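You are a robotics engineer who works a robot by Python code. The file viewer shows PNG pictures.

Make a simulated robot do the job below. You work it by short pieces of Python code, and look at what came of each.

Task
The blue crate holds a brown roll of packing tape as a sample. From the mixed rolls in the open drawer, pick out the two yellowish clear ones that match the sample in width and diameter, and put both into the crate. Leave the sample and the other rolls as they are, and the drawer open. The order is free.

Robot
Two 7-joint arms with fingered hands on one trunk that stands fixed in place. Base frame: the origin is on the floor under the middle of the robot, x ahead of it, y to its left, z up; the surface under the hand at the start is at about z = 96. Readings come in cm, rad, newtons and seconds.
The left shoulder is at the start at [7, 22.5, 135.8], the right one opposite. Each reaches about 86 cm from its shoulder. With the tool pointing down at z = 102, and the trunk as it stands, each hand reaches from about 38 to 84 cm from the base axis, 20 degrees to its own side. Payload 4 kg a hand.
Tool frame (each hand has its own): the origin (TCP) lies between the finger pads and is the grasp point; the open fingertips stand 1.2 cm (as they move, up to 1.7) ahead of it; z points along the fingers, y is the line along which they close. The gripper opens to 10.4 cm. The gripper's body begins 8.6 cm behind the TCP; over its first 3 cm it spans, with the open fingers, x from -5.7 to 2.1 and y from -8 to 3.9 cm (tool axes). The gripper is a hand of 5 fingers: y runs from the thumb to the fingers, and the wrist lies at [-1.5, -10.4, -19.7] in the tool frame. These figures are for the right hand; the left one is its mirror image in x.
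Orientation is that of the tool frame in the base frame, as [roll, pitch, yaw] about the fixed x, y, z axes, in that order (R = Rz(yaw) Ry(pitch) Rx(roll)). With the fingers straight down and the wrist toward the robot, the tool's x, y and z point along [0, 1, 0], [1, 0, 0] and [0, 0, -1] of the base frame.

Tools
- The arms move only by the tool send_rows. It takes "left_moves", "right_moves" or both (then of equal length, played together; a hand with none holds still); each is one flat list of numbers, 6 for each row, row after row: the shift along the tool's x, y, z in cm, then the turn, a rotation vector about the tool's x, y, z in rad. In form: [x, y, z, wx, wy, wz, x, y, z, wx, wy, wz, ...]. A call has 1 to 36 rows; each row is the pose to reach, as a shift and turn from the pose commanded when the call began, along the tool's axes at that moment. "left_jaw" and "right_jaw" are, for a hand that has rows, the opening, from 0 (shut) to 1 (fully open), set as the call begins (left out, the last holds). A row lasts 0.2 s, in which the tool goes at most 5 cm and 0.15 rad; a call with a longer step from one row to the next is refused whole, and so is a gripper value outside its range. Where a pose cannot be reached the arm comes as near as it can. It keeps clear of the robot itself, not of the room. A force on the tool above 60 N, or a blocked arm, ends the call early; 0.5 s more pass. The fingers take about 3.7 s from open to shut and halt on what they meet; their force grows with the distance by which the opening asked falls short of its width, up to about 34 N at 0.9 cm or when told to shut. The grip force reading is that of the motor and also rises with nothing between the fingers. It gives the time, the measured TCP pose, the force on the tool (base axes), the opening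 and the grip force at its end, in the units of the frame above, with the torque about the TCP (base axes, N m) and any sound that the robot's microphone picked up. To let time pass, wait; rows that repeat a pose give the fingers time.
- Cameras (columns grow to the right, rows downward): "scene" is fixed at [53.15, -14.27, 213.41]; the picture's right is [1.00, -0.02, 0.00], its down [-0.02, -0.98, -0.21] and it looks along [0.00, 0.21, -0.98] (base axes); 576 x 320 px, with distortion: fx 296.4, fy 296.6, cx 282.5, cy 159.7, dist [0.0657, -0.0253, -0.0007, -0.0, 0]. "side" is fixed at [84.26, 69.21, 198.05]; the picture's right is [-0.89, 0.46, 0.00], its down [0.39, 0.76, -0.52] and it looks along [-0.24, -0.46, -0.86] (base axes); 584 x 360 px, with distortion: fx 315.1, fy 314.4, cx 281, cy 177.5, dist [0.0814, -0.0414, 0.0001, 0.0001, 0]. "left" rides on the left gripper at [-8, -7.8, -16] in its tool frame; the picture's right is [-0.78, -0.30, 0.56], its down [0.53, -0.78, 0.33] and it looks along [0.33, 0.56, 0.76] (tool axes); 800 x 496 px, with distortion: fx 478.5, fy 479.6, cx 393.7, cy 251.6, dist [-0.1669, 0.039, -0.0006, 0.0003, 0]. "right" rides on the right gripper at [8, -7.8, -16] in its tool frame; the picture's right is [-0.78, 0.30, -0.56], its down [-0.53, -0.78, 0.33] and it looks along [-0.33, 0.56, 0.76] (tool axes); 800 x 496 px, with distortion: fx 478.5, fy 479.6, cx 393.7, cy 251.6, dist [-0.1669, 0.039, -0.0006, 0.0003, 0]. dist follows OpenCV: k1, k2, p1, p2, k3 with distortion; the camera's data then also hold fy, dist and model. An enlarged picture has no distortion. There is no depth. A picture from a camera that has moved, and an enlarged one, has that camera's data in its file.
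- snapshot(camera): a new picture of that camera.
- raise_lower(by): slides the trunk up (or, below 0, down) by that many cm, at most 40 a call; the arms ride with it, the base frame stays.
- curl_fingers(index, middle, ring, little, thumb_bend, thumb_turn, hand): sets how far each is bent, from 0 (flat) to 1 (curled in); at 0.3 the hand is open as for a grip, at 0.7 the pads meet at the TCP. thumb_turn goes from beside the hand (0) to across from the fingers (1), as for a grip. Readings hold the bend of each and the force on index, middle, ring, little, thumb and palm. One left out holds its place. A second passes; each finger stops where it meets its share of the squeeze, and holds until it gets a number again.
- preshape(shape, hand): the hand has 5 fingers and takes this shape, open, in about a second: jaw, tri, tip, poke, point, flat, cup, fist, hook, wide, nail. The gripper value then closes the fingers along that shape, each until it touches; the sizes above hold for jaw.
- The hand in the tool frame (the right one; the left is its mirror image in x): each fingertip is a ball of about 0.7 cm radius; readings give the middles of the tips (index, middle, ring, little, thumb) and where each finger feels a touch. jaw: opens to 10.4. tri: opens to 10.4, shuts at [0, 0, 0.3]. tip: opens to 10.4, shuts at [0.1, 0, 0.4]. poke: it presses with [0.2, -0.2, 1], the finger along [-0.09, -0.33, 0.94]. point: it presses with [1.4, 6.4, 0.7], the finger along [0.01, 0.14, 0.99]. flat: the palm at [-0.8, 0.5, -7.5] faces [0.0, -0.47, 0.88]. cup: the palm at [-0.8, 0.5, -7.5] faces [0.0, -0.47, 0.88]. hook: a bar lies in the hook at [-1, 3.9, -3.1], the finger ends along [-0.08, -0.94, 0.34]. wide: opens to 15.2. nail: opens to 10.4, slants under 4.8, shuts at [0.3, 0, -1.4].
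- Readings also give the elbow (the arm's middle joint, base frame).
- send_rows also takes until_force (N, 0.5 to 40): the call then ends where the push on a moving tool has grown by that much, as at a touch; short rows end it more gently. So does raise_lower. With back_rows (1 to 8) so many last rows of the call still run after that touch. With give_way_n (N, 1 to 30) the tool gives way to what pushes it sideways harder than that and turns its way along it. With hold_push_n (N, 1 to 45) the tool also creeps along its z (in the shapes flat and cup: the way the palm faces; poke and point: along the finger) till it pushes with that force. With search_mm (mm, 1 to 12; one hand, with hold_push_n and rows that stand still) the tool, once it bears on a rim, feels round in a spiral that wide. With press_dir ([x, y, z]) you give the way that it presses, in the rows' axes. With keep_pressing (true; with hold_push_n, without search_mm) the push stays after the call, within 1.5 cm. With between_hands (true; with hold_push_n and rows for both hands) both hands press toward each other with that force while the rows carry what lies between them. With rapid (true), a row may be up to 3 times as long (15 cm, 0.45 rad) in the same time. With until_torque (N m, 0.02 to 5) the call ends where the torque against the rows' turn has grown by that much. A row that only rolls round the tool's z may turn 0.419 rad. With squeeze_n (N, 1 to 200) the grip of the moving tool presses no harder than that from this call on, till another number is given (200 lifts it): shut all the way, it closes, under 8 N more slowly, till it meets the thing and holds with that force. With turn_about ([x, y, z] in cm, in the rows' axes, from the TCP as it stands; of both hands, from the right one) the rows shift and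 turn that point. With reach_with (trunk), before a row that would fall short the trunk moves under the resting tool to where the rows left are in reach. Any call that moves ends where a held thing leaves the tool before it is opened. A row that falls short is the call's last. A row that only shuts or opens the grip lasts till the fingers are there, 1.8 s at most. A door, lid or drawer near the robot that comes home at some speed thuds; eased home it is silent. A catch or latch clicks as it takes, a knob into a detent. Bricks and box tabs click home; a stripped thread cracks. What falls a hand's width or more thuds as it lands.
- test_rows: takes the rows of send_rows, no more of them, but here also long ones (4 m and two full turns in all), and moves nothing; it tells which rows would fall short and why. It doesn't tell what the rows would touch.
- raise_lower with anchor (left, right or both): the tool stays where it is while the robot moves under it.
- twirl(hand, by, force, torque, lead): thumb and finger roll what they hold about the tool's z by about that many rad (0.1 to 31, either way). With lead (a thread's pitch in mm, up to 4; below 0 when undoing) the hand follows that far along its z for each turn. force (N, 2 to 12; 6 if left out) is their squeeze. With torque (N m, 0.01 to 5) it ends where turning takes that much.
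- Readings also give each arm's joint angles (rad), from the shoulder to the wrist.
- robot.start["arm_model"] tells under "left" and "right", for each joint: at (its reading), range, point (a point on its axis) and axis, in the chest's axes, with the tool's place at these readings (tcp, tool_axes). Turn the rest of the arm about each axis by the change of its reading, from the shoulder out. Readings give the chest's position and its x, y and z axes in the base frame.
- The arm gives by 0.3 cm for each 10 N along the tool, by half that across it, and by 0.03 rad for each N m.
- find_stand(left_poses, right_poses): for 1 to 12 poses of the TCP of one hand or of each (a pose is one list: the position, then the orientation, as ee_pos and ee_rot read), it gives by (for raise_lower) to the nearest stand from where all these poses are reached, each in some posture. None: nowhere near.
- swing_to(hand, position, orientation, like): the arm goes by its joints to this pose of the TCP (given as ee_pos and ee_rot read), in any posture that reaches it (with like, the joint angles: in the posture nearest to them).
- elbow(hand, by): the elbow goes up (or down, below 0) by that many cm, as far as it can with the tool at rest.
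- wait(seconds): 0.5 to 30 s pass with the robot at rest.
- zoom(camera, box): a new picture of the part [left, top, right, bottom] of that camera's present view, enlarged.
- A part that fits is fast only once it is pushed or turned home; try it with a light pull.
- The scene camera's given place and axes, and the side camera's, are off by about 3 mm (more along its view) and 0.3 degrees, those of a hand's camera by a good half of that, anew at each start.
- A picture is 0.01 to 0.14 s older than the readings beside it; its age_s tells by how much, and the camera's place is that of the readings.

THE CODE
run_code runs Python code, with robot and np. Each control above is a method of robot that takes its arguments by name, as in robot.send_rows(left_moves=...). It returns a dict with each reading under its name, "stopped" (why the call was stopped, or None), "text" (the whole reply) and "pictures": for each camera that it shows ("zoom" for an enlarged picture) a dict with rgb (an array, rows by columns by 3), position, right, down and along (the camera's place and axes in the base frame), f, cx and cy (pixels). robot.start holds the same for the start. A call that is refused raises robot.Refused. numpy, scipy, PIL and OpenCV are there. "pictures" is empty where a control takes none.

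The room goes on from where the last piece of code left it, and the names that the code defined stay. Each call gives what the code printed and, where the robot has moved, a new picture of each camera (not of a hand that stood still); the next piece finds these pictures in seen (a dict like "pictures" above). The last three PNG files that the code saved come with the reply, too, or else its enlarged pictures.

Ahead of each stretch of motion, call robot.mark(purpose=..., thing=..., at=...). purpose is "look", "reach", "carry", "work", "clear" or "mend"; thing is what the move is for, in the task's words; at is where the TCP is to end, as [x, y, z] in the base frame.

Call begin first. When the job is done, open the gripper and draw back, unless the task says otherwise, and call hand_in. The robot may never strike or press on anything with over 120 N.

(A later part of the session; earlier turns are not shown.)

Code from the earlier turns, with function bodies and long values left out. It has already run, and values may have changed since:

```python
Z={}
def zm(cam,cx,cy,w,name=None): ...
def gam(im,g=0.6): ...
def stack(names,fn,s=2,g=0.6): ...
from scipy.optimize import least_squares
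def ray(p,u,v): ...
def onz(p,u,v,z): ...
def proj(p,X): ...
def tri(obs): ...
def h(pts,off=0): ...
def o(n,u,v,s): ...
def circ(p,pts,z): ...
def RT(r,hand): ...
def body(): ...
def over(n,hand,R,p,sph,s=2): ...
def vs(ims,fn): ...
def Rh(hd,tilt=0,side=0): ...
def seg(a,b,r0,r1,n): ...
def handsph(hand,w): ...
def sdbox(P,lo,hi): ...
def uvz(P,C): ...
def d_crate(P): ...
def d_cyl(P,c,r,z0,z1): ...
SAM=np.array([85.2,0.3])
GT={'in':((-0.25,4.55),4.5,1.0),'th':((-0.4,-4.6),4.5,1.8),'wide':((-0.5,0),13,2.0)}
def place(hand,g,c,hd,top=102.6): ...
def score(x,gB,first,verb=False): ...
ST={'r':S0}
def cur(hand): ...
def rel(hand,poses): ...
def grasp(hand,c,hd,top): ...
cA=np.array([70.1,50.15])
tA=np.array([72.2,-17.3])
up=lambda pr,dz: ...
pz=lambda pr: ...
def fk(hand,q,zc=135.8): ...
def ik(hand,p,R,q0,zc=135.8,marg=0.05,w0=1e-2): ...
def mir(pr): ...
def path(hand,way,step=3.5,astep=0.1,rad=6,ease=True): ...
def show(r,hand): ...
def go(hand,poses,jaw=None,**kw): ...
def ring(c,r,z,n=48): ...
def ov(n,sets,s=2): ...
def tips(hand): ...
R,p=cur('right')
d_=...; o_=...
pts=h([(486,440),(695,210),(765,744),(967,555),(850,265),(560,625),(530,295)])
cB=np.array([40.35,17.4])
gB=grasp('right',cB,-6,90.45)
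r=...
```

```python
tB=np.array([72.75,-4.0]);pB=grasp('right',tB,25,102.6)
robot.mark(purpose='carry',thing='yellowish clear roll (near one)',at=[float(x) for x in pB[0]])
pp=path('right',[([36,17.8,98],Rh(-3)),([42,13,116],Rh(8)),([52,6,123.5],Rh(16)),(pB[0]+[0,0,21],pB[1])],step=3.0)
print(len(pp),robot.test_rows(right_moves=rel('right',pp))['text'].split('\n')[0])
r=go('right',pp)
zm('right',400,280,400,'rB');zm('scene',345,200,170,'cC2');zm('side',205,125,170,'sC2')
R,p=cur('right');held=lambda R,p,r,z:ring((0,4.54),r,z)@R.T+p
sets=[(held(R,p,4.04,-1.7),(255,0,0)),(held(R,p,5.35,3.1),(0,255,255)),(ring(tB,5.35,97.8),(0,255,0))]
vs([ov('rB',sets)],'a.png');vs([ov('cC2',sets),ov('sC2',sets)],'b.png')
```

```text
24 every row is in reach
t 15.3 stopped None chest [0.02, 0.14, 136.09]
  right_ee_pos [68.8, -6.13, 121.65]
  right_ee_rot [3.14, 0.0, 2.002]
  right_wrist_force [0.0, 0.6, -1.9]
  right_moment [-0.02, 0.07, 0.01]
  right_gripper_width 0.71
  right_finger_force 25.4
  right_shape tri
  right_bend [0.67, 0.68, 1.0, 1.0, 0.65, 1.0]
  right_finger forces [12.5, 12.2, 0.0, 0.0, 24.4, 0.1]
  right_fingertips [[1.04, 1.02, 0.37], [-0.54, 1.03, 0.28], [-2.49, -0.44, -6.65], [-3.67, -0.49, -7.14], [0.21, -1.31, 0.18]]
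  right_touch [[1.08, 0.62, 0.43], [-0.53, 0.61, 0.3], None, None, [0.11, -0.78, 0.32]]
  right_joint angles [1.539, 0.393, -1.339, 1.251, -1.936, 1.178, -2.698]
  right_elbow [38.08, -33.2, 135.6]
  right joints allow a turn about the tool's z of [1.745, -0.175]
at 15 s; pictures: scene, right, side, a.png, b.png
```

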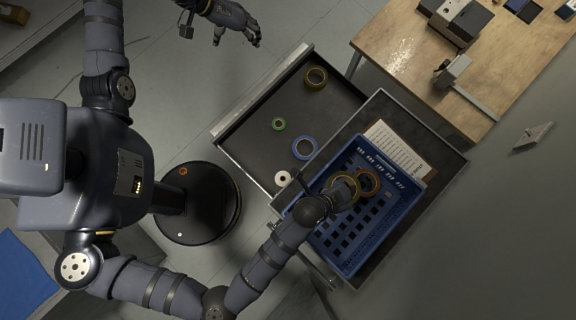

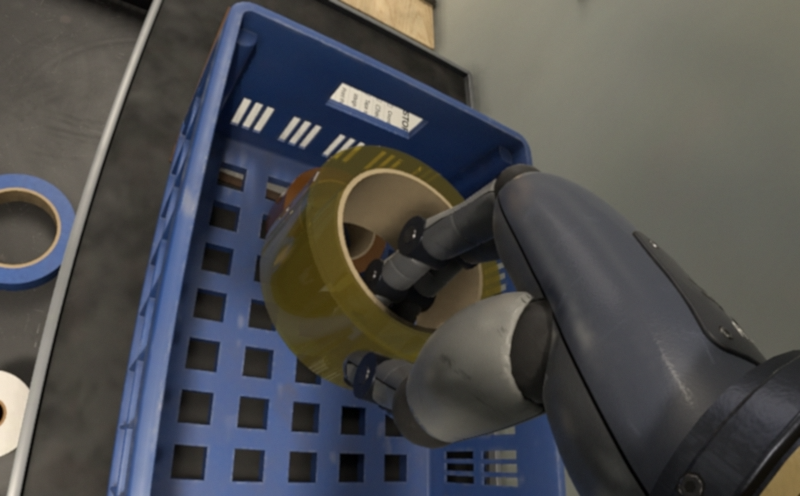

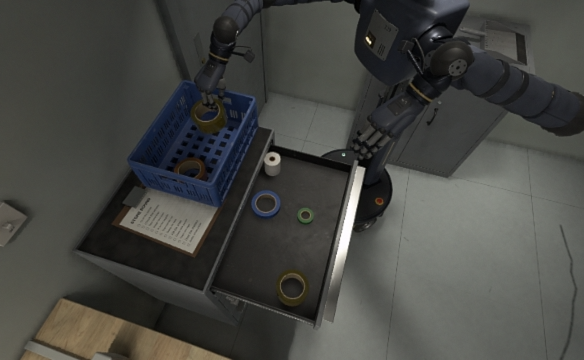

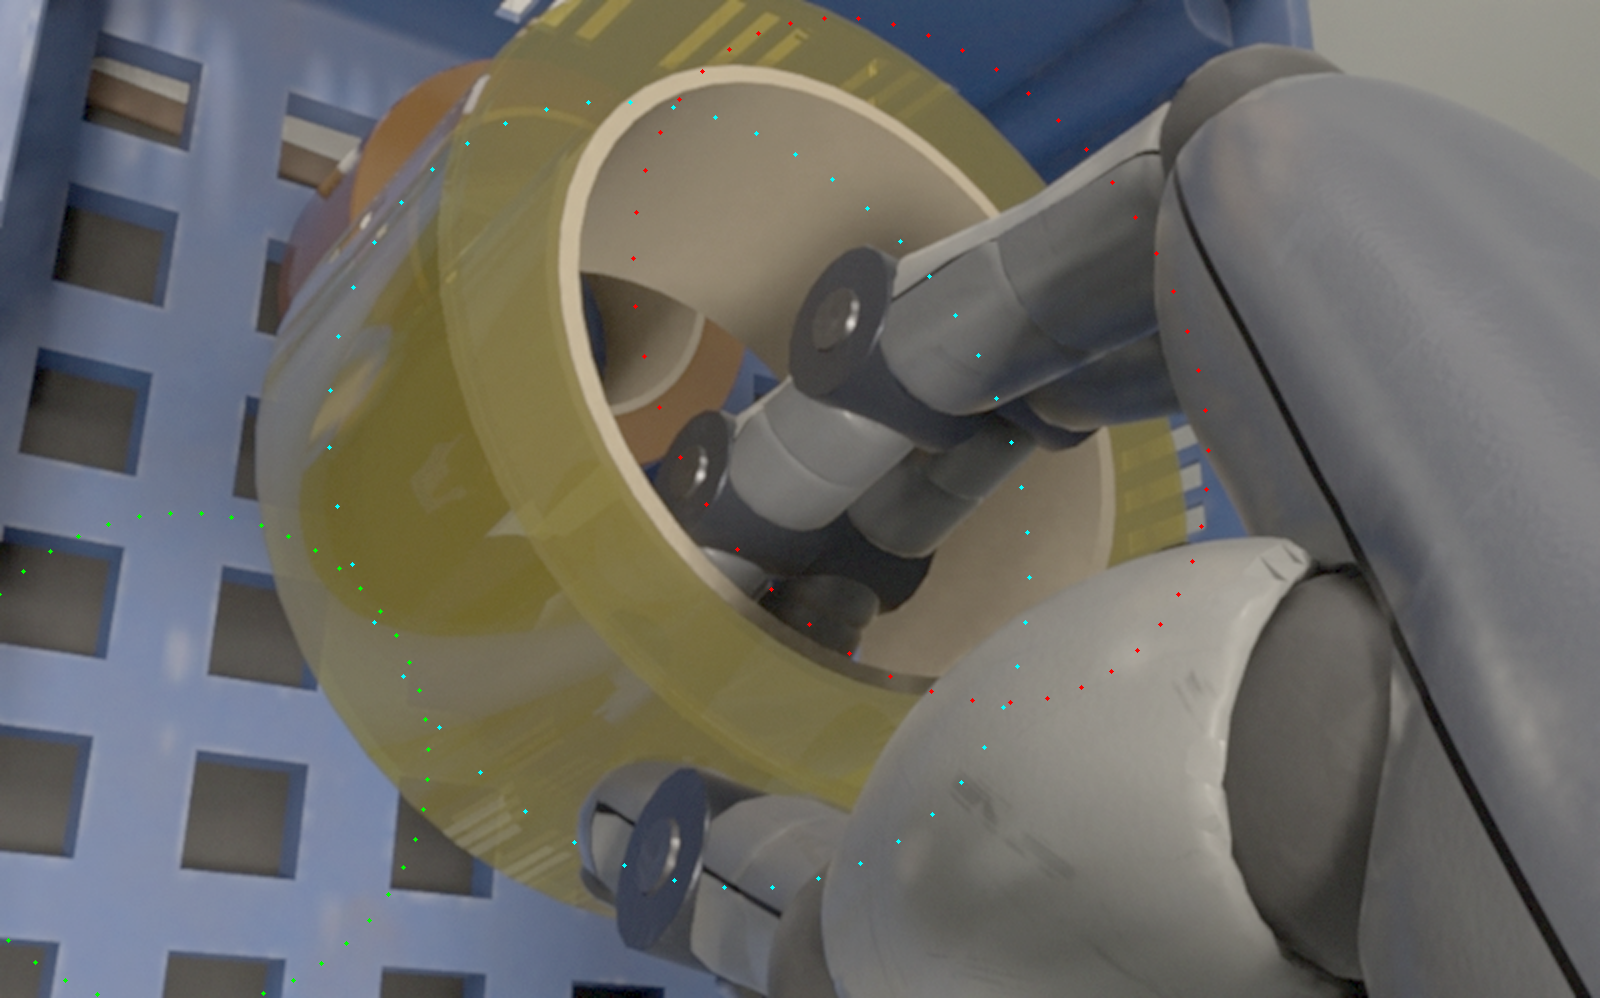

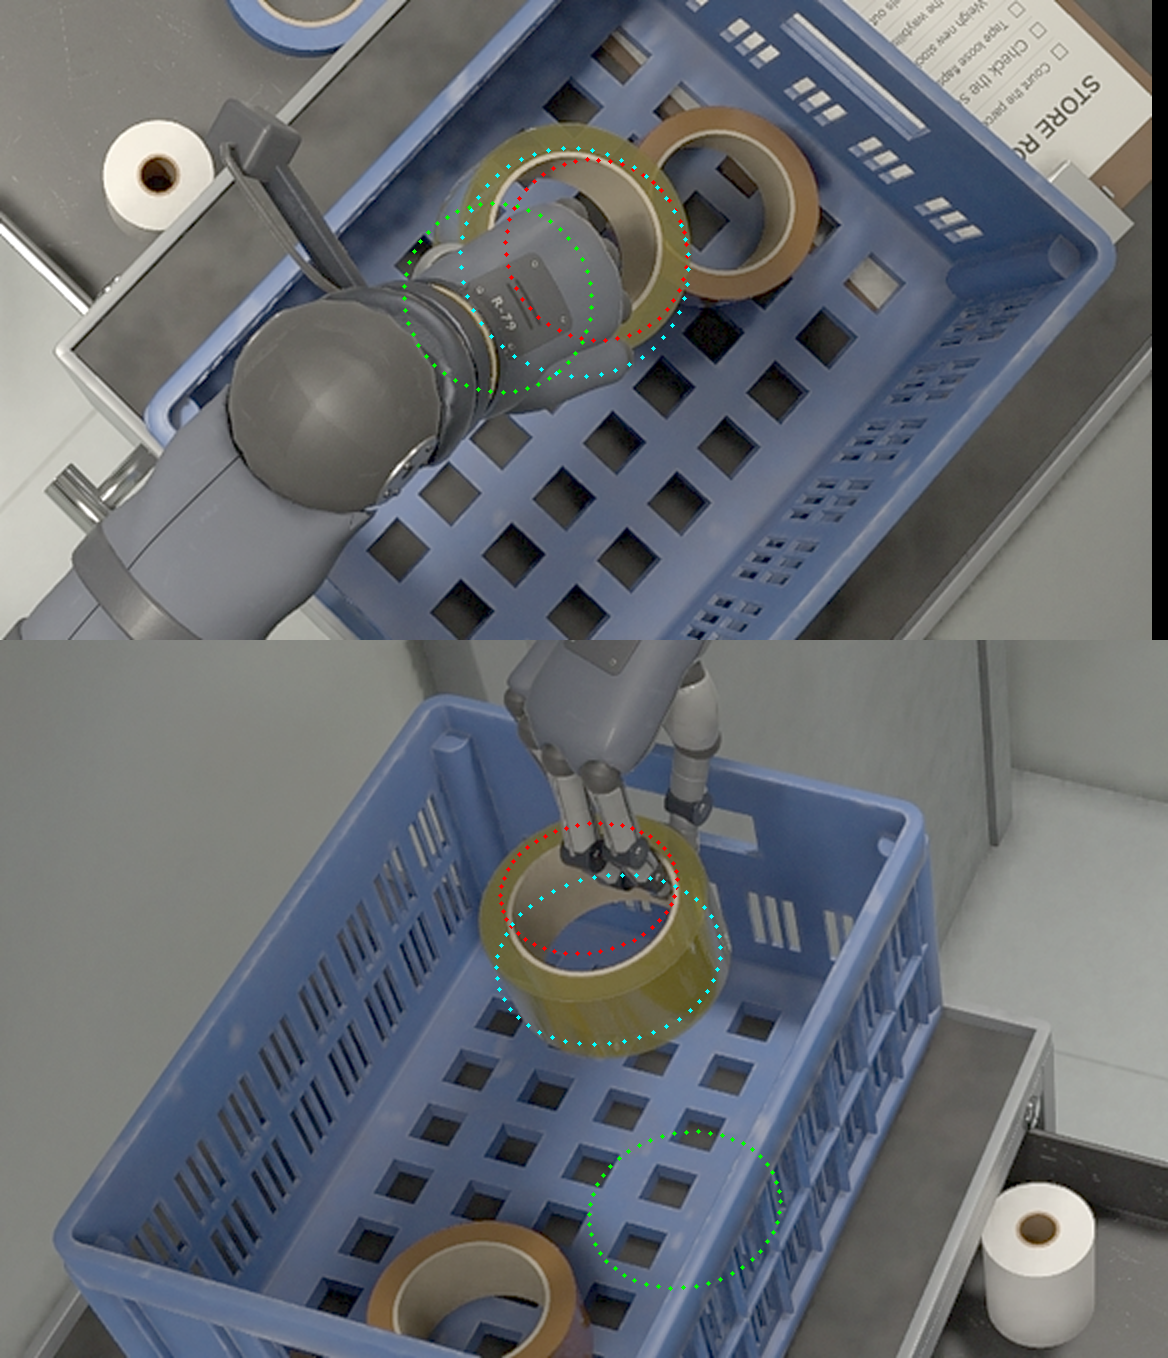

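```python
def fitheld(pic,pts,hand,rad=4.0):
    R,p=cur(hand);rs=[ray(pic,u,v) for u,v in pts];rs=[(R.T@(a-p),R.T@b) for a,b in rs]
    def f(x):
        n=np.array([x[3],x[4],1.]);return [np.linalg.norm(a+b*((x[:3]-a)@n)/(b@n)-x[:3])-rad for a,b in rs]
    s=least_squares(f,[0,4.5,-1.7,0,0]);return s.x,np.abs(s.fun).max()
pts=h([(559,260),(740,65),(620,115),(998,211),(1115,500),(700,580),(925,692),(870,106),(595,430)])
print(fitheld(Z['rB'],[(u+7,v+1) for u,v in pts],'right'))
for dx in (0,-0.5,-0.8):
    p=pB[0]+pB[1]@[dx,0,0];s=handsph('right',3.7);Pw=p+s[:,:3]@pB[1].T;d=d_crate(Pw)-s[:,3];i=d.argmin();print(dx,d[i],s[i],(d_cyl(Pw,SAM,5.35,97,102.7)-s[:,3]).min())
q,e=ik('right',*pB,np.array(ST['r']['right_joint angles']));pts=fk('right',q)[2];print(q,pts[3],pts[5])
F=np.linspace(pts[3],pts[5],30);print(d_crate(F).min())
```

```text
(array([ 0.19,  4.6 , -0.55, -0.02, -0.11]), np.float64(0.04876997550816409))
0 1.9935759040827754 [  1.01  -6.76 -12.43   0.8 ] 7.086036632162974
-0.5 2.395885117275033 [  1.01  -8.26 -14.43   0.8 ] 7.089585688152072
-0.8 2.641492048875378 [  1.01  -8.26 -14.43   0.8 ] 7.100625821911118
[ 1.23  0.35 -1.45  1.14 -2.15  0.84 -2.66] [ 36.84 -32.05 125.36] [ 59.8  -11.7  120.53]
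7.301316367674212
at 15 s; pictures: none, as the robot has not moved
```

```python
pB=(pB[0]+pB[1]@[-0.5,0,0],pB[1])
robot.mark(purpose='carry',thing='yellowish clear roll (near one)',at=[float(x) for x in pB[0]])
r=go('right',path('right',[up(pB,3.2)],step=2.6))
if r['stopped'] is None and np.linalg.norm(r['right_wrist_force'])<5:
    R,p=cur('right')
    r=go('right',[(p-[0,0,d],R) for d in np.arange(1,9)*0.45],until_force=5)
zm('right',400,280,500,'rB');zm('scene',345,200,170,'cC2');zm('side',205,135,150,'sC2')
vs([ov('rB',[])],'a.png');vs([ov('cC2',[]),ov('sC2',[])],'b.png')
```

```text
t 18.3 stopped None chest [0.03, 0.14, 136.09]
  right_ee_pos [68.67, -6.38, 104.07]
  right_ee_rot [-3.138, 0.0, 2.009]
  right_wrist_force [-0.5, 0.0, -1.2]
  right_moment [-0.05, 0.04, -0.03]
  right_gripper_width 0.72
  right_finger_force 25.1
  right_shape tri
  right_bend [0.67, 0.66, 1.0, 1.0, 0.65, 1.0]
  right_finger forces [22.1, 21.0, 0.0, 0.0, 27.6, 0.0]
  right_fingertips [[0.88, 1.07, 0.4], [-1.33, 1.06, 0.36], [-2.49, -0.44, -6.65], [-3.67, -0.49, -7.14], [-0.11, -1.29, 0.16]]
  right_touch [[1.08, 0.81, 0.37], [-1.49, 0.85, 0.33], None, None, [-0.25, -0.83, 0.25]]
  right_joint angles [1.281, 0.384, -1.454, 1.196, -2.105, 0.888, -2.66]
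  right_elbow [37.07, -33.03, 127.34]
  right joints allow a turn about the tool's z of [1.571, -0.175]
t 20.7 stopped stopped in row 8 (right hand): the force on the tool changed by as much as was asked; the commanded pose now lies on the row's line, as far along as the tool got chest [-0.02, 0.14, 136.08]
  right_ee_pos [68.59, -6.21, 100.85]
  right_ee_rot [3.139, -0.002, 2.011]
  right_wrist_force [-0.2, 0.2, -0.2]
  right_moment [0.09, -0.07, 0.03]
  right_gripper_width 0.67
  right_finger_force 25.0
  right_shape tri
  right_bend [0.68, 0.68, 1.0, 1.0, 0.66, 1.0]
  right_finger forces [14.7, 13.4, 0.0, 0.0, 23.6, 0.0]
  right_fingertips [[0.91, 1.0, 0.44], [-1.05, 0.98, 0.34], [-2.49, -0.44, -6.65], [-3.67, -0.49, -7.14], [-0.12, -1.42, 0.3]]
  right_touch [[0.98, 0.68, 0.32], [-1.43, 0.53, 0.62], None, None, [-0.13, -0.89, 0.29]]
  right_joint angles [1.236, 0.365, -1.471, 1.147, -2.131, 0.824, -2.665]
  right_elbow [36.66, -32.23, 125.78]
  right joints allow a turn about the tool's z of [1.571, -0.175]
  stopped in row 8 (right hand) the force on the tool changed by as much as was asked; the commanded pose now lies on the row's line, as far along as the tool got
at 21 s; pictures: scene, right, side, a.png, b.png
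```

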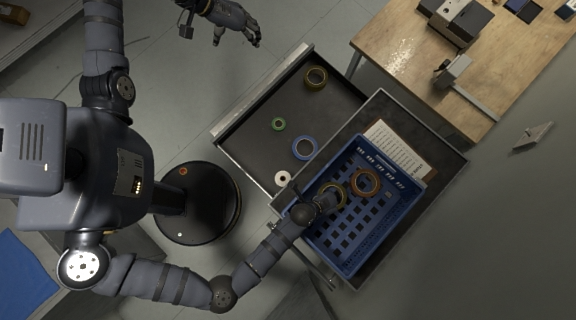

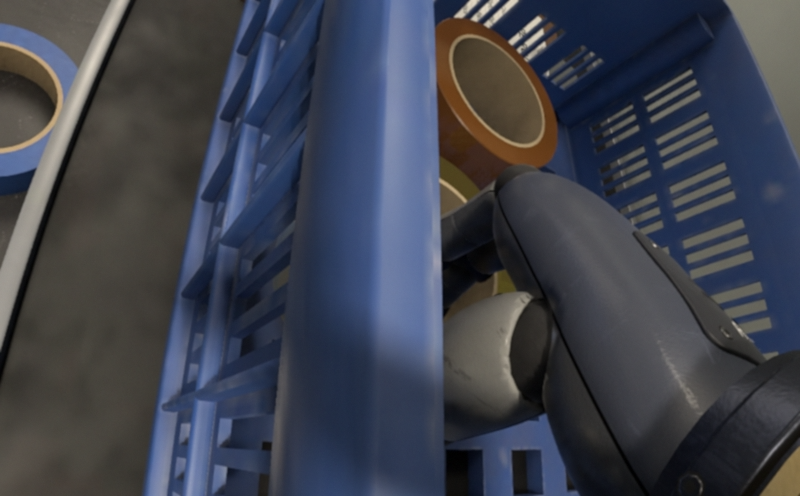

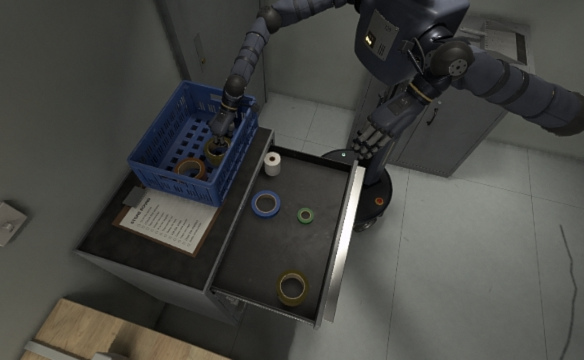

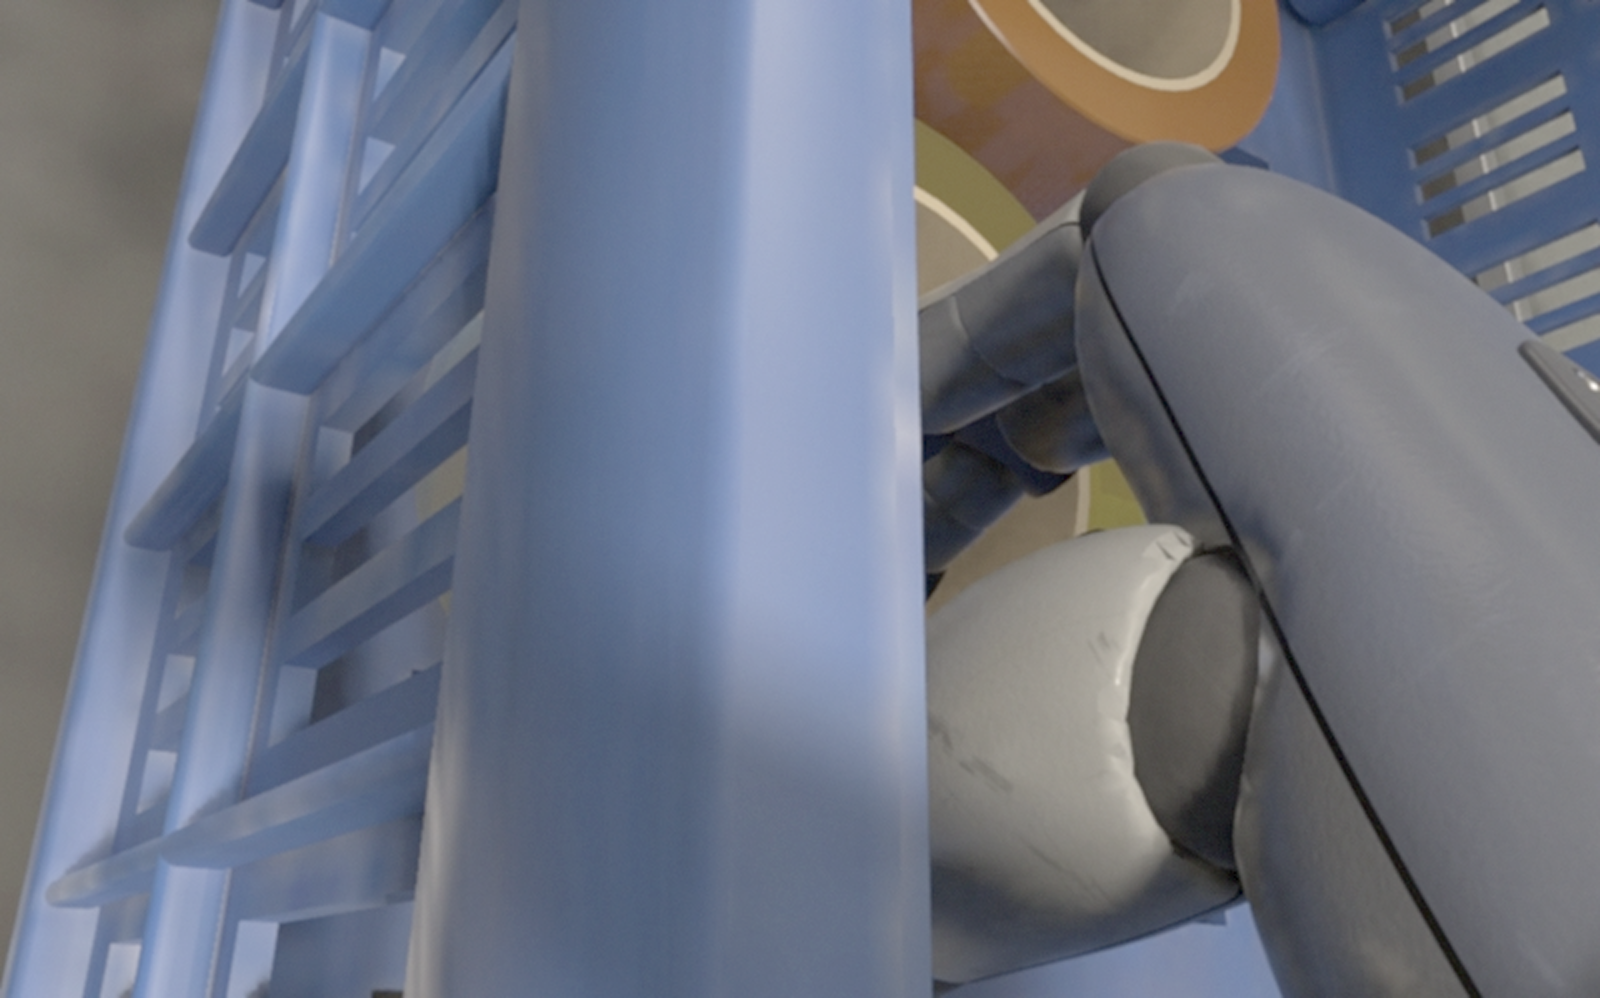

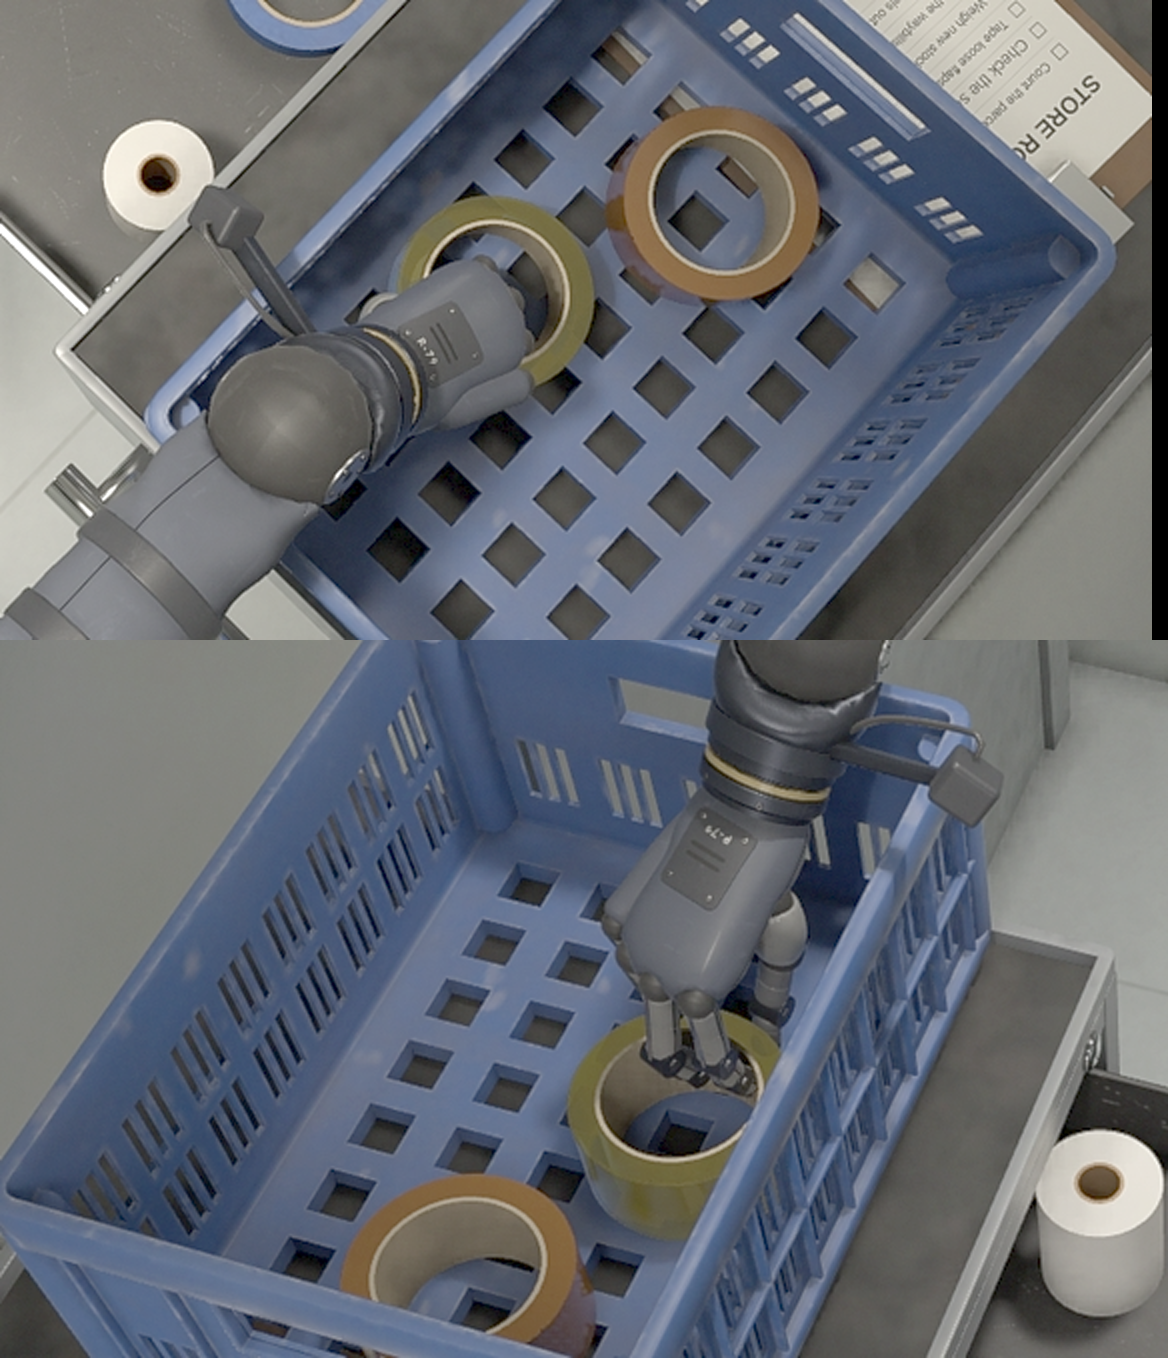

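```python
zm('scene',250,230,320,'cP');zm('side',250,92,295,'sP')
pk=(np.array([46,-31,127.]),Rh(10))
q,e=ik('right',*pk,np.array(ST['r']['right_joint angles']));pts=fk('right',q)[2];print(q,pts[3],pts[5])
sets=[(np.vstack([np.linspace(pts[1],pts[3],20),np.linspace(pts[3],pts[5],20),np.linspace(pts[5],pk[0],20)]),(255,0,0))]
vs([ov('cP',sets),ov('sP',sets)],'a.png')
```

```text
[ 1.56  1.39 -1.17  2.18 -1.72  1.37 -2.51] [ 14.78 -54.58 136.51] [ 35.97 -34.29 146.73]
at 21 s; pictures: a.png
```

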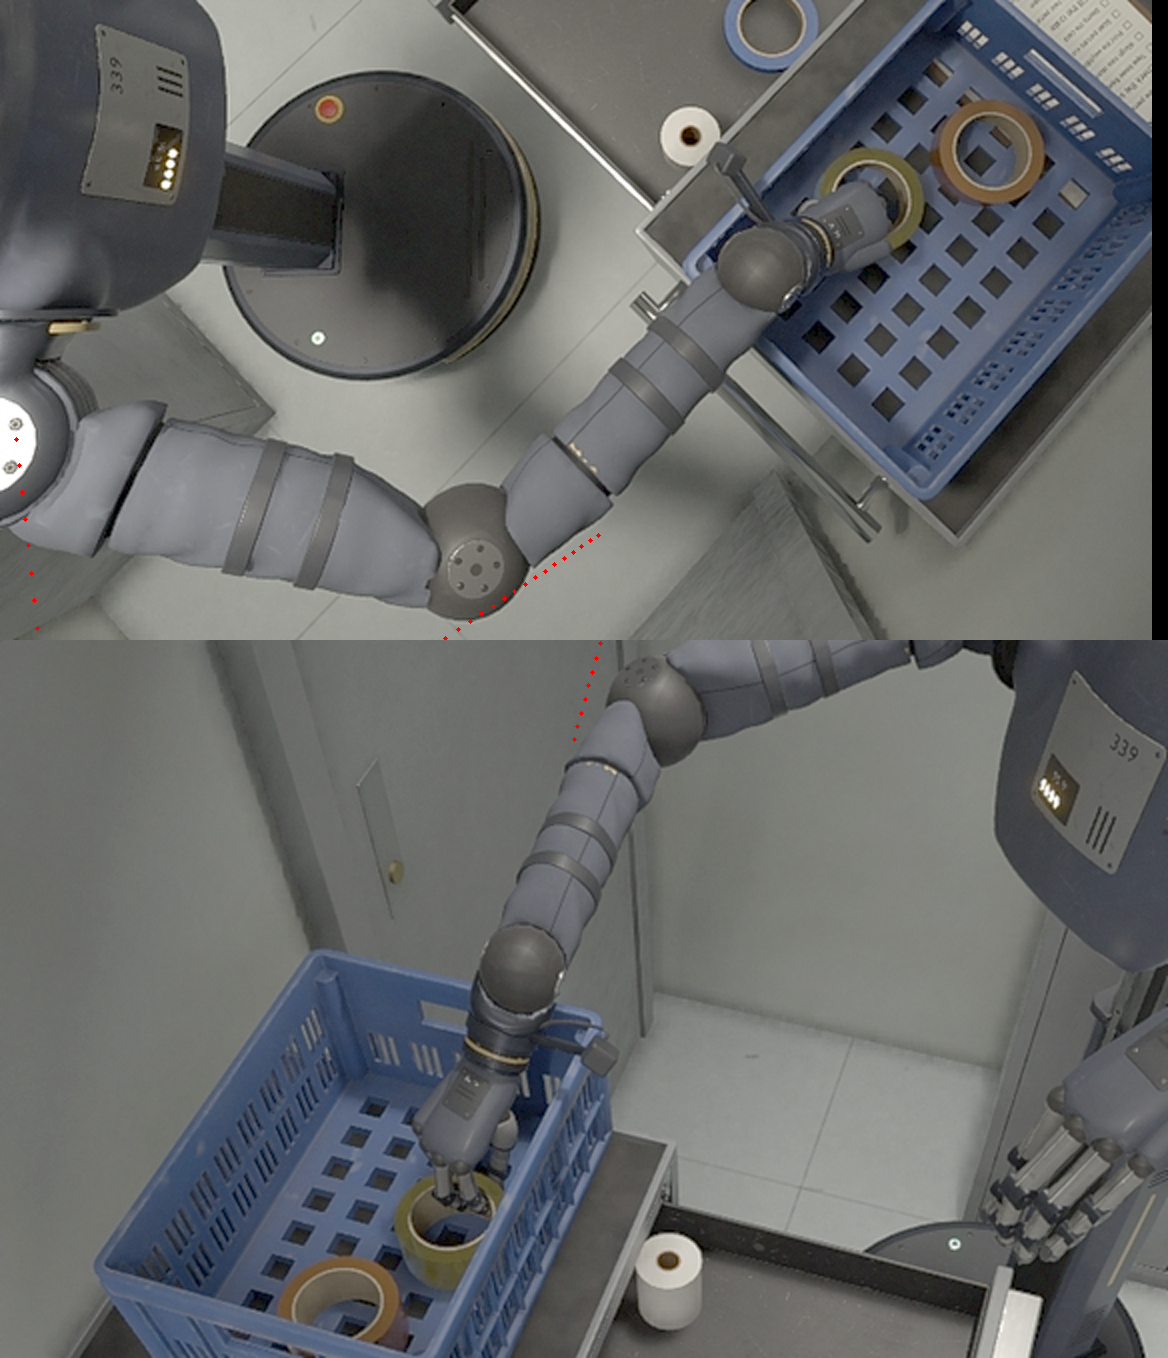

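```python
for n,uv in (('cP',(780,475)),('cP',(630,638)),('cP',(275,412)),('cP',(165,300)),('cP',(95,603)),('sP',(655,990-640)),('sP',(645,1038-640))):
    print(n,uv,onz(*o(n,*uv,2),0))
R,p=cur('right')
pp=path('right',[(p+[0,0,21],R),pk],step=3.5)
print(len(pp),robot.test_rows(right_moves=rel('right',pp))['text'].split('\n')[0])
s=handsph('right',3.5);print([round((d_crate(a+s[:,:3]@b.T)-s[:,3]).min(),1) for a,b in pp])
```

```text
cP (780, 475) [ 69.38 -45.75   0.  ]
cP (630, 638) [ 41.23 -73.15   0.  ]
cP (275, 412) [-25.48 -32.77   0.  ]
cP (165, 300) [-47.98 -11.69   0.  ]
cP (95, 603) [-56.15 -65.51   0.  ]
sP (655, 350) [  -1.43 -120.46    0.  ]
sP (645, 398) [   6.74 -108.63   -0.  ]
18 every row is in reach
[np.float64(2.3), np.float64(3.1), np.float64(3.5), np.float64(4.0), np.float64(4.6), np.float64(5.9), np.float64(7.6), np.float64(8.9), np.float64(9.1), np.float64(8.7), np.float64(9.2), np.float64(9.6), np.float64(10.4), np.float64(12.1), np.float64(14.4), np.float64(17.1), np.float64(19.1), np.float64(20.1)]
at 21 s; pictures: scene, side
```

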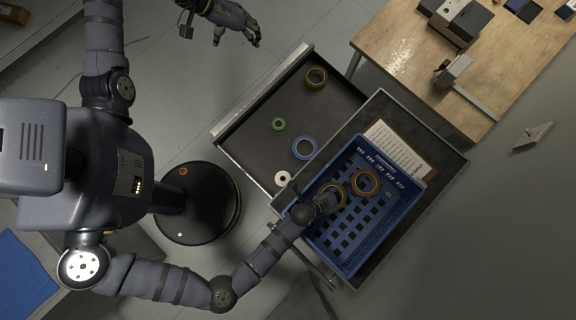

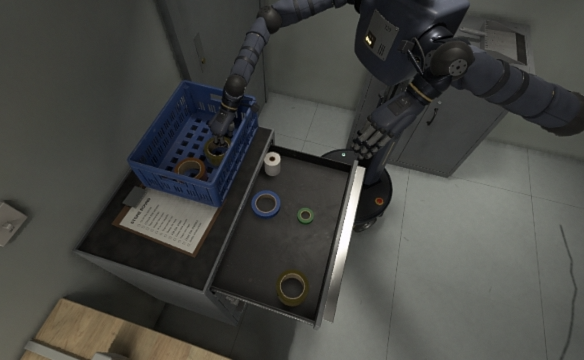

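```python
def grip(hand,j,**kw):
    r=robot.send_rows(**{hand+'_moves':[0]*6,hand+'_jaw':j},**kw);ST['r']=r;show(r,hand);return r
robot.mark(purpose='clear',thing='yellowish clear roll (near one)',at=[float(x) for x in pk[0]])
r=grip('right',0.32)
if r['right_gripper_width']>2.6 and max(r['right_finger forces'])<1:
    R,p=cur('right');r=go('right',path('right',[(p+[0,0,21],R),pk],step=3.5),jaw=1.0)
zm('scene',345,205,190,'cC2');zm('side',205,135,150,'sC2')
sets=[(ring(tB,4.04,102.5),(255,0,0)),(ring(SAM,4.04,102.6),(255,0,0)),(ring(tA,5.35,97.7),(0,255,0))]
vs([ov('cC2',sets),ov('sC2',sets)],'b.png')
```

```text
t 22.2 stopped None chest [-0.01, 0.14, 136.09]
  right_ee_pos [68.64, -6.37, 100.93]
  right_ee_rot [-3.14, -0.001, 2.007]
  right_wrist_force [-0.2, 0.6, -0.3]
  right_mean force [0.2, -0.1, 0.26]
  right_moment [-0.02, 0.0, -0.01]
  right_gripper_width 3.44
  right_finger_force 0.0
  right_shape tri
  right_bend [0.57, 0.57, 0.95, 0.96, 0.56, 1.0]
  right_finger forces [0.0, 0.1, 0.0, 0.1, 0.0, 0.0]
  right_fingertips [[0.87, 2.38, 0.46], [-0.91, 2.45, 0.41], [-2.48, -0.7, -5.59], [-3.67, -0.78, -6.19], [0.02, -2.56, 0.33]]
  right_joint angles [1.236, 0.365, -1.473, 1.143, -2.129, 0.826, -2.667]
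  right_elbow [36.66, -32.23, 125.78]
  right joints allow a turn about the tool's z of [1.571, -0.175]
t 26.4 stopped None chest [0.0, 0.12, 136.09]
  right_ee_pos [46.09, -31.14, 126.82]
  right_ee_rot [-3.139, 0.001, 1.749]
  right_wrist_force [-0.1, -0.2, -0.1]
  right_moment [0.03, 0.04, -0.01]
  right_gripper_width 9.69
  right_finger_force 0.0
  right_shape tri
  right_bend [0.31, 0.3, 0.95, 0.96, 0.35, 0.97]
  right_finger forces [0.1, 0.0, 0.0, 0.1, 0.1, 0.1]
  right_fingertips [[0.86, 5.74, 0.36], [-0.92, 5.9, 0.44], [-2.48, -0.7, -5.59], [-3.55, -0.75, -6.23], [0.01, -5.82, 0.08]]
  right_joint angles [1.576, 1.395, -1.197, 2.18, -1.724, 1.351, -2.515]
  right_elbow [14.29, -54.69, 136.84]
  right joints allow a turn about the tool's z of [5.76, -0.349]
at 27 s; pictures: scene, right, side, b.png
```

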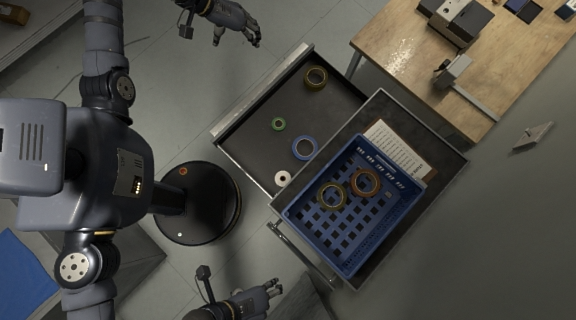

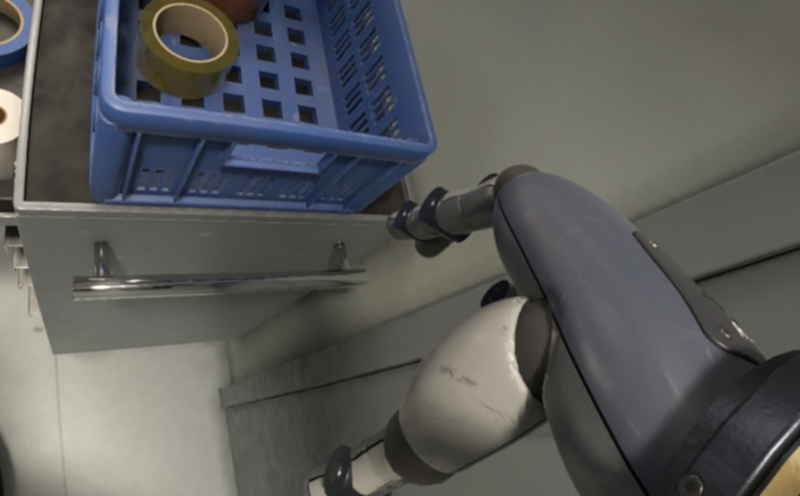

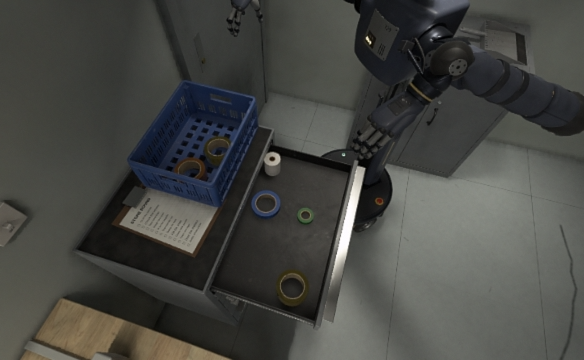

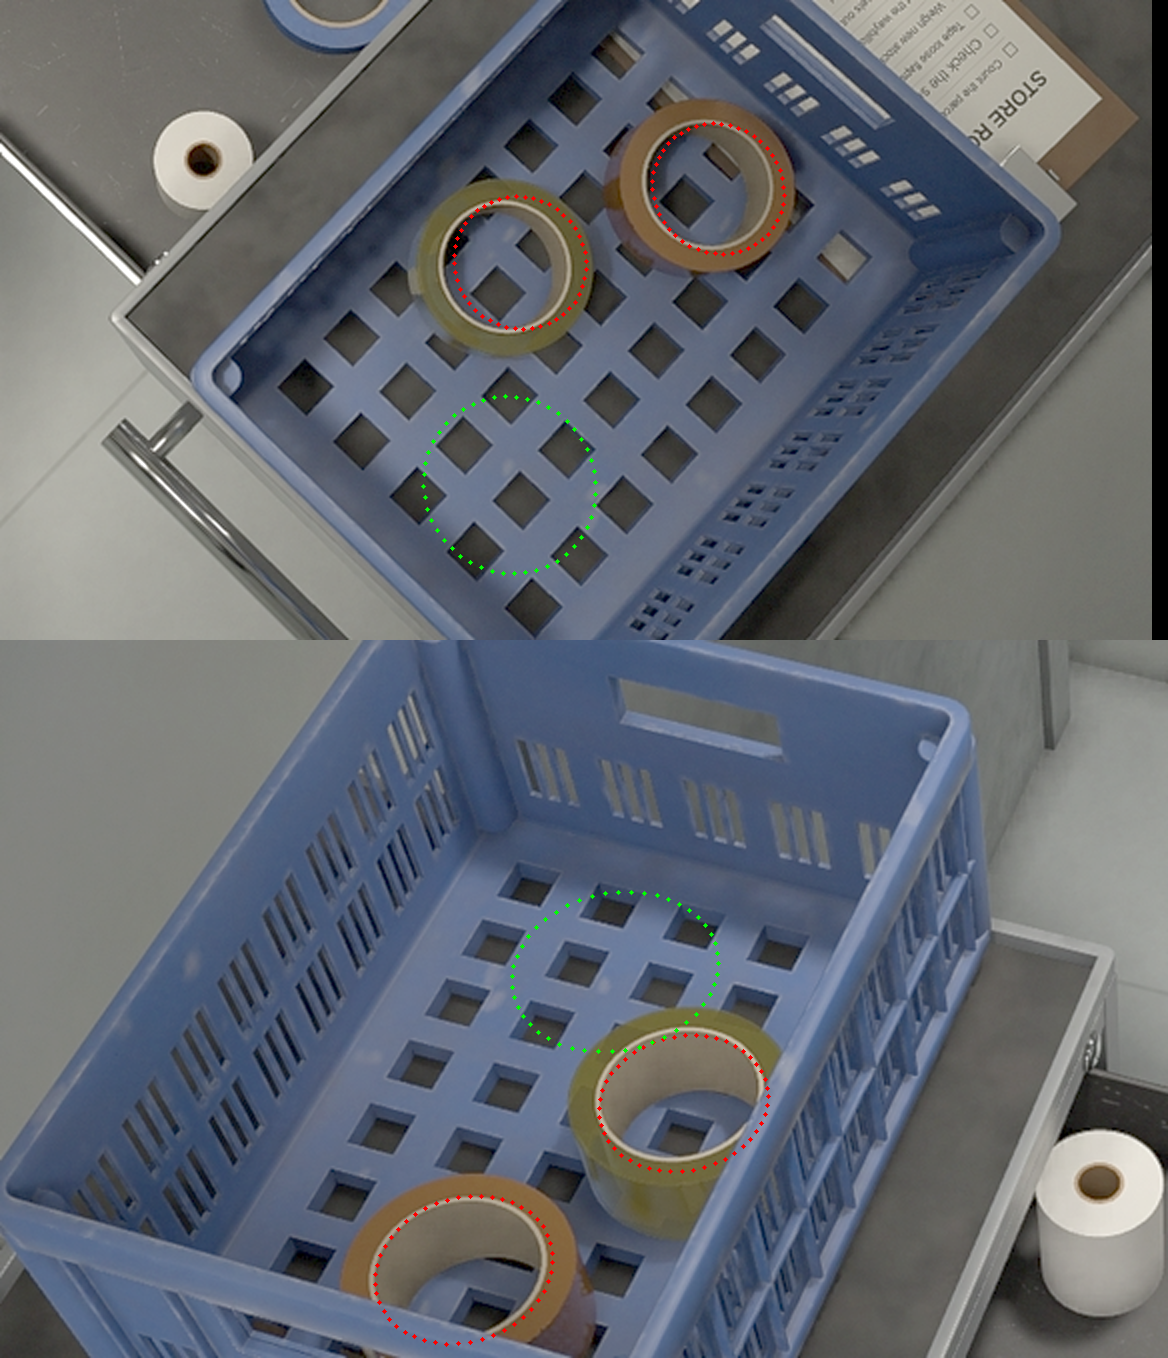

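```python
gA=grasp('left',cA,25,90.45);tA=np.array([72.0,-17.3]);pA=grasp('left',tA,-28,102.6)
qL=np.array(ST['r']['left_joint angles']);print(qL)
tail=[up(gA,7),gA,up(gA,10),([66,28,119],Rh(0)),([66,10,123],Rh(-15)),up(pA,21),pA]
for way in ([up(gA,20)],[([44,38,116],Rh(8)),([60,45,104],Rh(22))],[([42,37,106],Rh(8)),([60,45,102],Rh(22))],[([50,41,116],Rh(12)),([62,46,104],Rh(22))]):
    print(robot.test_rows(left_moves=rel('left',way+tail))['text'].split('\n')[0])
for dz in (20,12):
  for seed in ([1.2,.9,-1.0,1.2,1.3,-1,.6],[1.0,.8,-.7,1.2,1.3,-1,.6],[1.4,.9,-1.4,1.2,1.3,-1,.6]):
    q,e=ik('left',*up(gA,dz),np.array(seed),136.1);print(dz,q,e,fk('left',q)[2][3])
    for t in np.linspace(0,1,6):
        p,R,pts,_=fk('left',qL+(q-qL)*t);print('    ',p,R[:,2],pts[3])
```

```text
[ 0.21  1.79  0.36  2.12  1.7  -1.39  0.63]
left hand would fall short: row 2, 3, 4, 5, 6, 7, 8 (row 2: joint 1, 2 at its end (1 is at the shoulder); short by 9.4 cm and 0.0 rad; another posture of the arm reaches the last pose; with reach_with the robot looks for a place from which the rows are in reach)
every row is in reach
every row is in reach
left hand would fall short: row 3, 4, 5, 6, 7, 8, 9 (row 3: joint 1, 2 at its end (1 is at the shoulder); short by 7.0 cm and 0.052 rad; another posture of the arm reaches the last pose; with reach_with the robot looks for a place from which the rows are in reach)
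20 [ 1.15  1.   -1.14  1.24  0.92 -1.06  0.74] 3.2616641294238467e-06 [ 25.1   49.24 128.65]
     [ 41.41  36.7  135.7 ] [-0. -0. -1.] [  7.15  54.55 144.03]
     [ 46.5   43.42 132.29] [ 0.06 -0.16 -0.99] [  7.96  55.45 138.64]
     [ 51.38  47.98 126.02] [ 0.09 -0.24 -0.97] [ 10.61  55.33 133.86]
     [ 56.27  49.62 118.61] [ 0.07 -0.25 -0.97] [ 14.73  54.2  130.34]
     [ 61.11  49.14 112.12] [ 0.03 -0.17 -0.98] [ 19.78  52.13 128.53]
     [ 65.99  48.23 108.35] [-0. -0. -1.] [ 25.1   49.24 128.65]
20 [ 1.01  0.95 -0.88  1.24  0.82 -1.14  0.67] 3.0917068089779653e-06 [ 25.06  48.4  125.97]
     [ 41.41  36.7  135.7 ] [-0. -0. -1.] [  7.15  54.55 144.03]
     [ 46.59  43.72 132.87] [ 0.08 -0.14 -0.99] [  8.11  55.47 138.39]
     [ 51.43  48.8  127.02] [ 0.11 -0.21 -0.97] [ 10.75  55.28 133.29]
     [ 56.26  50.86 119.72] [ 0.09 -0.21 -0.97] [ 14.78  53.98 129.27]
     [ 61.11  50.25 112.93] [ 0.04 -0.15 -0.99] [ 19.74  51.65 126.76]
     [ 65.99  48.23 108.35] [-0. -0. -1.] [ 25.06  48.4  125.97]
20 [ 1.35  1.02 -1.46  1.24  1.03 -0.97  0.82] 3.5824772935913375e-06 [ 25.39  49.7  131.85]
     [ 41.41  36.7  135.7 ] [-0. -0. -1.] [  7.15  54.55 144.03]
     [ 46.44  43.02 131.55] [ 0.05 -0.19 -0.98] [  7.83  55.45 138.73]
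     [ 51.42  46.8  124.67] [ 0.07 -0.29 -0.95] [ 10.6   55.35 134.21]
     [ 56.4   47.75 117.06] [ 0.05 -0.3  -0.95] [ 14.98  54.28 131.27]
     [ 61.2   47.44 110.94] [ 0.01 -0.21 -0.98] [ 20.2   52.35 130.42]
     [ 65.99  48.23 108.35] [-0. -0. -1.] [ 25.39  49.7  131.85]
12 [ 1.03  0.93 -1.16  1.13  0.86 -0.9   0.78] 4.1105763268797834e-06 [ 25.46  48.   125.67]
     [ 41.41  36.7  135.7 ] [-0. -0. -1.] [  7.15  54.55 144.03]
     [ 47.36  43.83 131.48] [ 0.07 -0.18 -0.98] [  8.18  55.48 138.23]
     [ 52.64  48.8  123.64] [ 0.1  -0.27 -0.96] [ 10.92  55.23 132.99]
     [ 57.37  50.47 114.24] [ 0.08 -0.27 -0.96] [ 15.07  53.83 128.89]
     [ 61.66  49.66 105.77] [ 0.03 -0.19 -0.98] [ 20.11  51.37 126.38]
     [ 65.99  48.23 100.35] [-0. -0. -1.] [ 25.46  48.   125.67]
12 [ 0.9   0.89 -0.91  1.13  0.76 -0.97  0.7 ] 3.6775780548364573e-06 [ 25.03  47.13 123.08]
     [ 41.41  36.7  135.7 ] [-0. -0. -1.] [  7.15  54.55 144.03]
     [ 47.46  44.14 132.16] [ 0.09 -0.16 -0.98] [  8.3   55.49 138.  ]
     [ 52.72  49.67 124.86] [ 0.13 -0.23 -0.96] [ 11.    55.17 132.43]
     [ 57.45  51.83 115.61] [ 0.11 -0.23 -0.97] [ 14.98  53.6  127.85]
     [ 61.77  50.88 106.76] [ 0.05 -0.16 -0.99] [ 19.83  50.87 124.66]
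     [ 65.99  48.23 100.35] [-0. -0. -1.] [ 25.03  47.13 123.08]
12 [ 1.21  0.96 -1.49  1.13  0.97 -0.81  0.87] 4.7040547240567445e-06 [ 26.24  48.45 128.75]
     [ 41.41  36.7  135.7 ] [-0. -0. -1.] [  7.15  54.55 144.03]
     [ 47.29  43.4  130.6 ] [ 0.06 -0.21 -0.98] [  8.07  55.48 138.32]
     [ 52.61  47.52 122.04] [ 0.08 -0.32 -0.94] [ 10.99  55.25 133.32]
     [ 57.35  48.45 112.38] [ 0.05 -0.33 -0.94] [ 15.46  53.91 129.78]
     [ 61.56  47.85 104.35] [ 0.01 -0.22 -0.98] [ 20.8   51.58 128.19]
     [ 65.99  48.23 100.35] [-0. -0. -1.] [ 26.24  48.45 128.75]
at 29 s; pictures: scene, side
```

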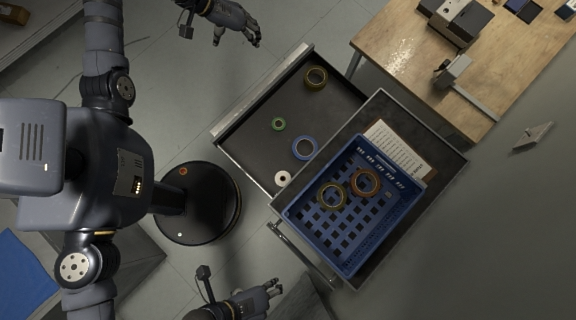

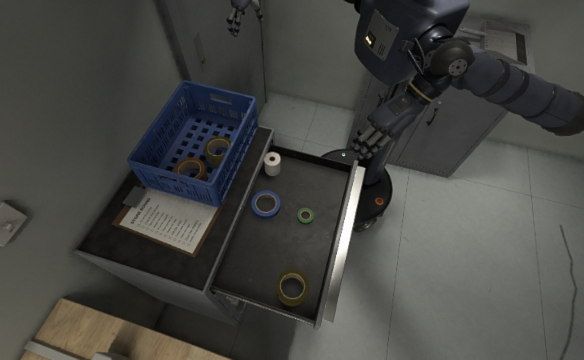

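```python
pp=path('left',[([42.5,37.3,111],Rh(8)),(gA[0]+[-2,-1,14],Rh(24)),up(gA,7.5)],step=3.5,rad=8)
t=robot.test_rows(left_moves=rel('left',pp+tail[1:]))['text'].split('\n')[0];print(len(pp),t);print(np.array([p for p,_ in pp]))
if t.startswith('every row'):
    robot.mark(purpose='reach',thing='yellowish clear roll (far one)',at=[float(x) for x in gA[0]])
    ST['r']=robot.preshape(shape='tri',hand='left')
    r=go('left',pp,jaw=0.36)
    zm('left',430,300,400,'lA');zm('side',300,275,110,'sA2')
    sets=[(ring(cA,4.04,90.45),(255,0,0)),(ring(cA,5.35,90.45),(255,0,0)),(ring(cA,5.35,85.7),(0,255,255)),(tips('left'),(0,255,0))]
    vs([ov('lA',sets)],'a.png');vs([ov('sA2',sets,2)],'b.png')
```

```text
19 every row is in reach
[[ 41.5   36.79 134.77]
 [ 41.6   36.84 132.44]
 [ 41.74  36.91 129.11]
 [ 41.88  36.99 125.79]
 [ 42.02  37.06 122.46]
 [ 42.16  37.13 119.14]
 [ 42.61  37.34 116.06]
 [ 43.59  37.8  113.43]
 [ 45.12  38.51 111.24]
 [ 47.18  39.46 109.49]
 [ 49.78  40.66 108.17]
 [ 52.63  41.98 107.06]
 [ 55.48  43.3  105.96]
 [ 58.27  44.59 104.79]
 [ 60.74  45.74 103.27]
 [ 63.    46.8  101.52]
 [ 64.97  47.72  99.45]
 [ 65.65  48.06  97.25]
 [ 65.99  48.23  96.15]]
t 36.9 stopped None chest [0.0, 0.12, 136.07]
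  left_ee_pos [66.07, 48.12, 96.27]
  left_ee_rot [3.14, 0.0, 2.004]
  left_wrist_force [0.1, -0.2, -0.2]
  left_moment [0.0, 0.02, 0.0]
  left_gripper_width 3.74
  left_finger_force 0.1
  left_shape tri
  left_bend [0.56, 0.56, 0.95, 0.96, 0.56, 1.0]
  left_finger forces [0.1, 0.0, 0.0, 0.1, 0.0, 0.0]
  left_fingertips [[-0.9, 2.56, 0.39], [0.85, 2.57, 0.41], [2.57, -0.65, -5.5], [3.69, -0.83, -6.06], [0.07, -2.75, 0.35]]
  left_joint angles [0.668, 0.654, -0.374, 1.045, 0.468, -1.011, 0.45]
  left_elbow [24.79, 42.09, 116.27]
  left joints allow a turn about the tool's z of [0.873, -1.222]
at 37 s; pictures: scene, left, side, a.png, b.png
```

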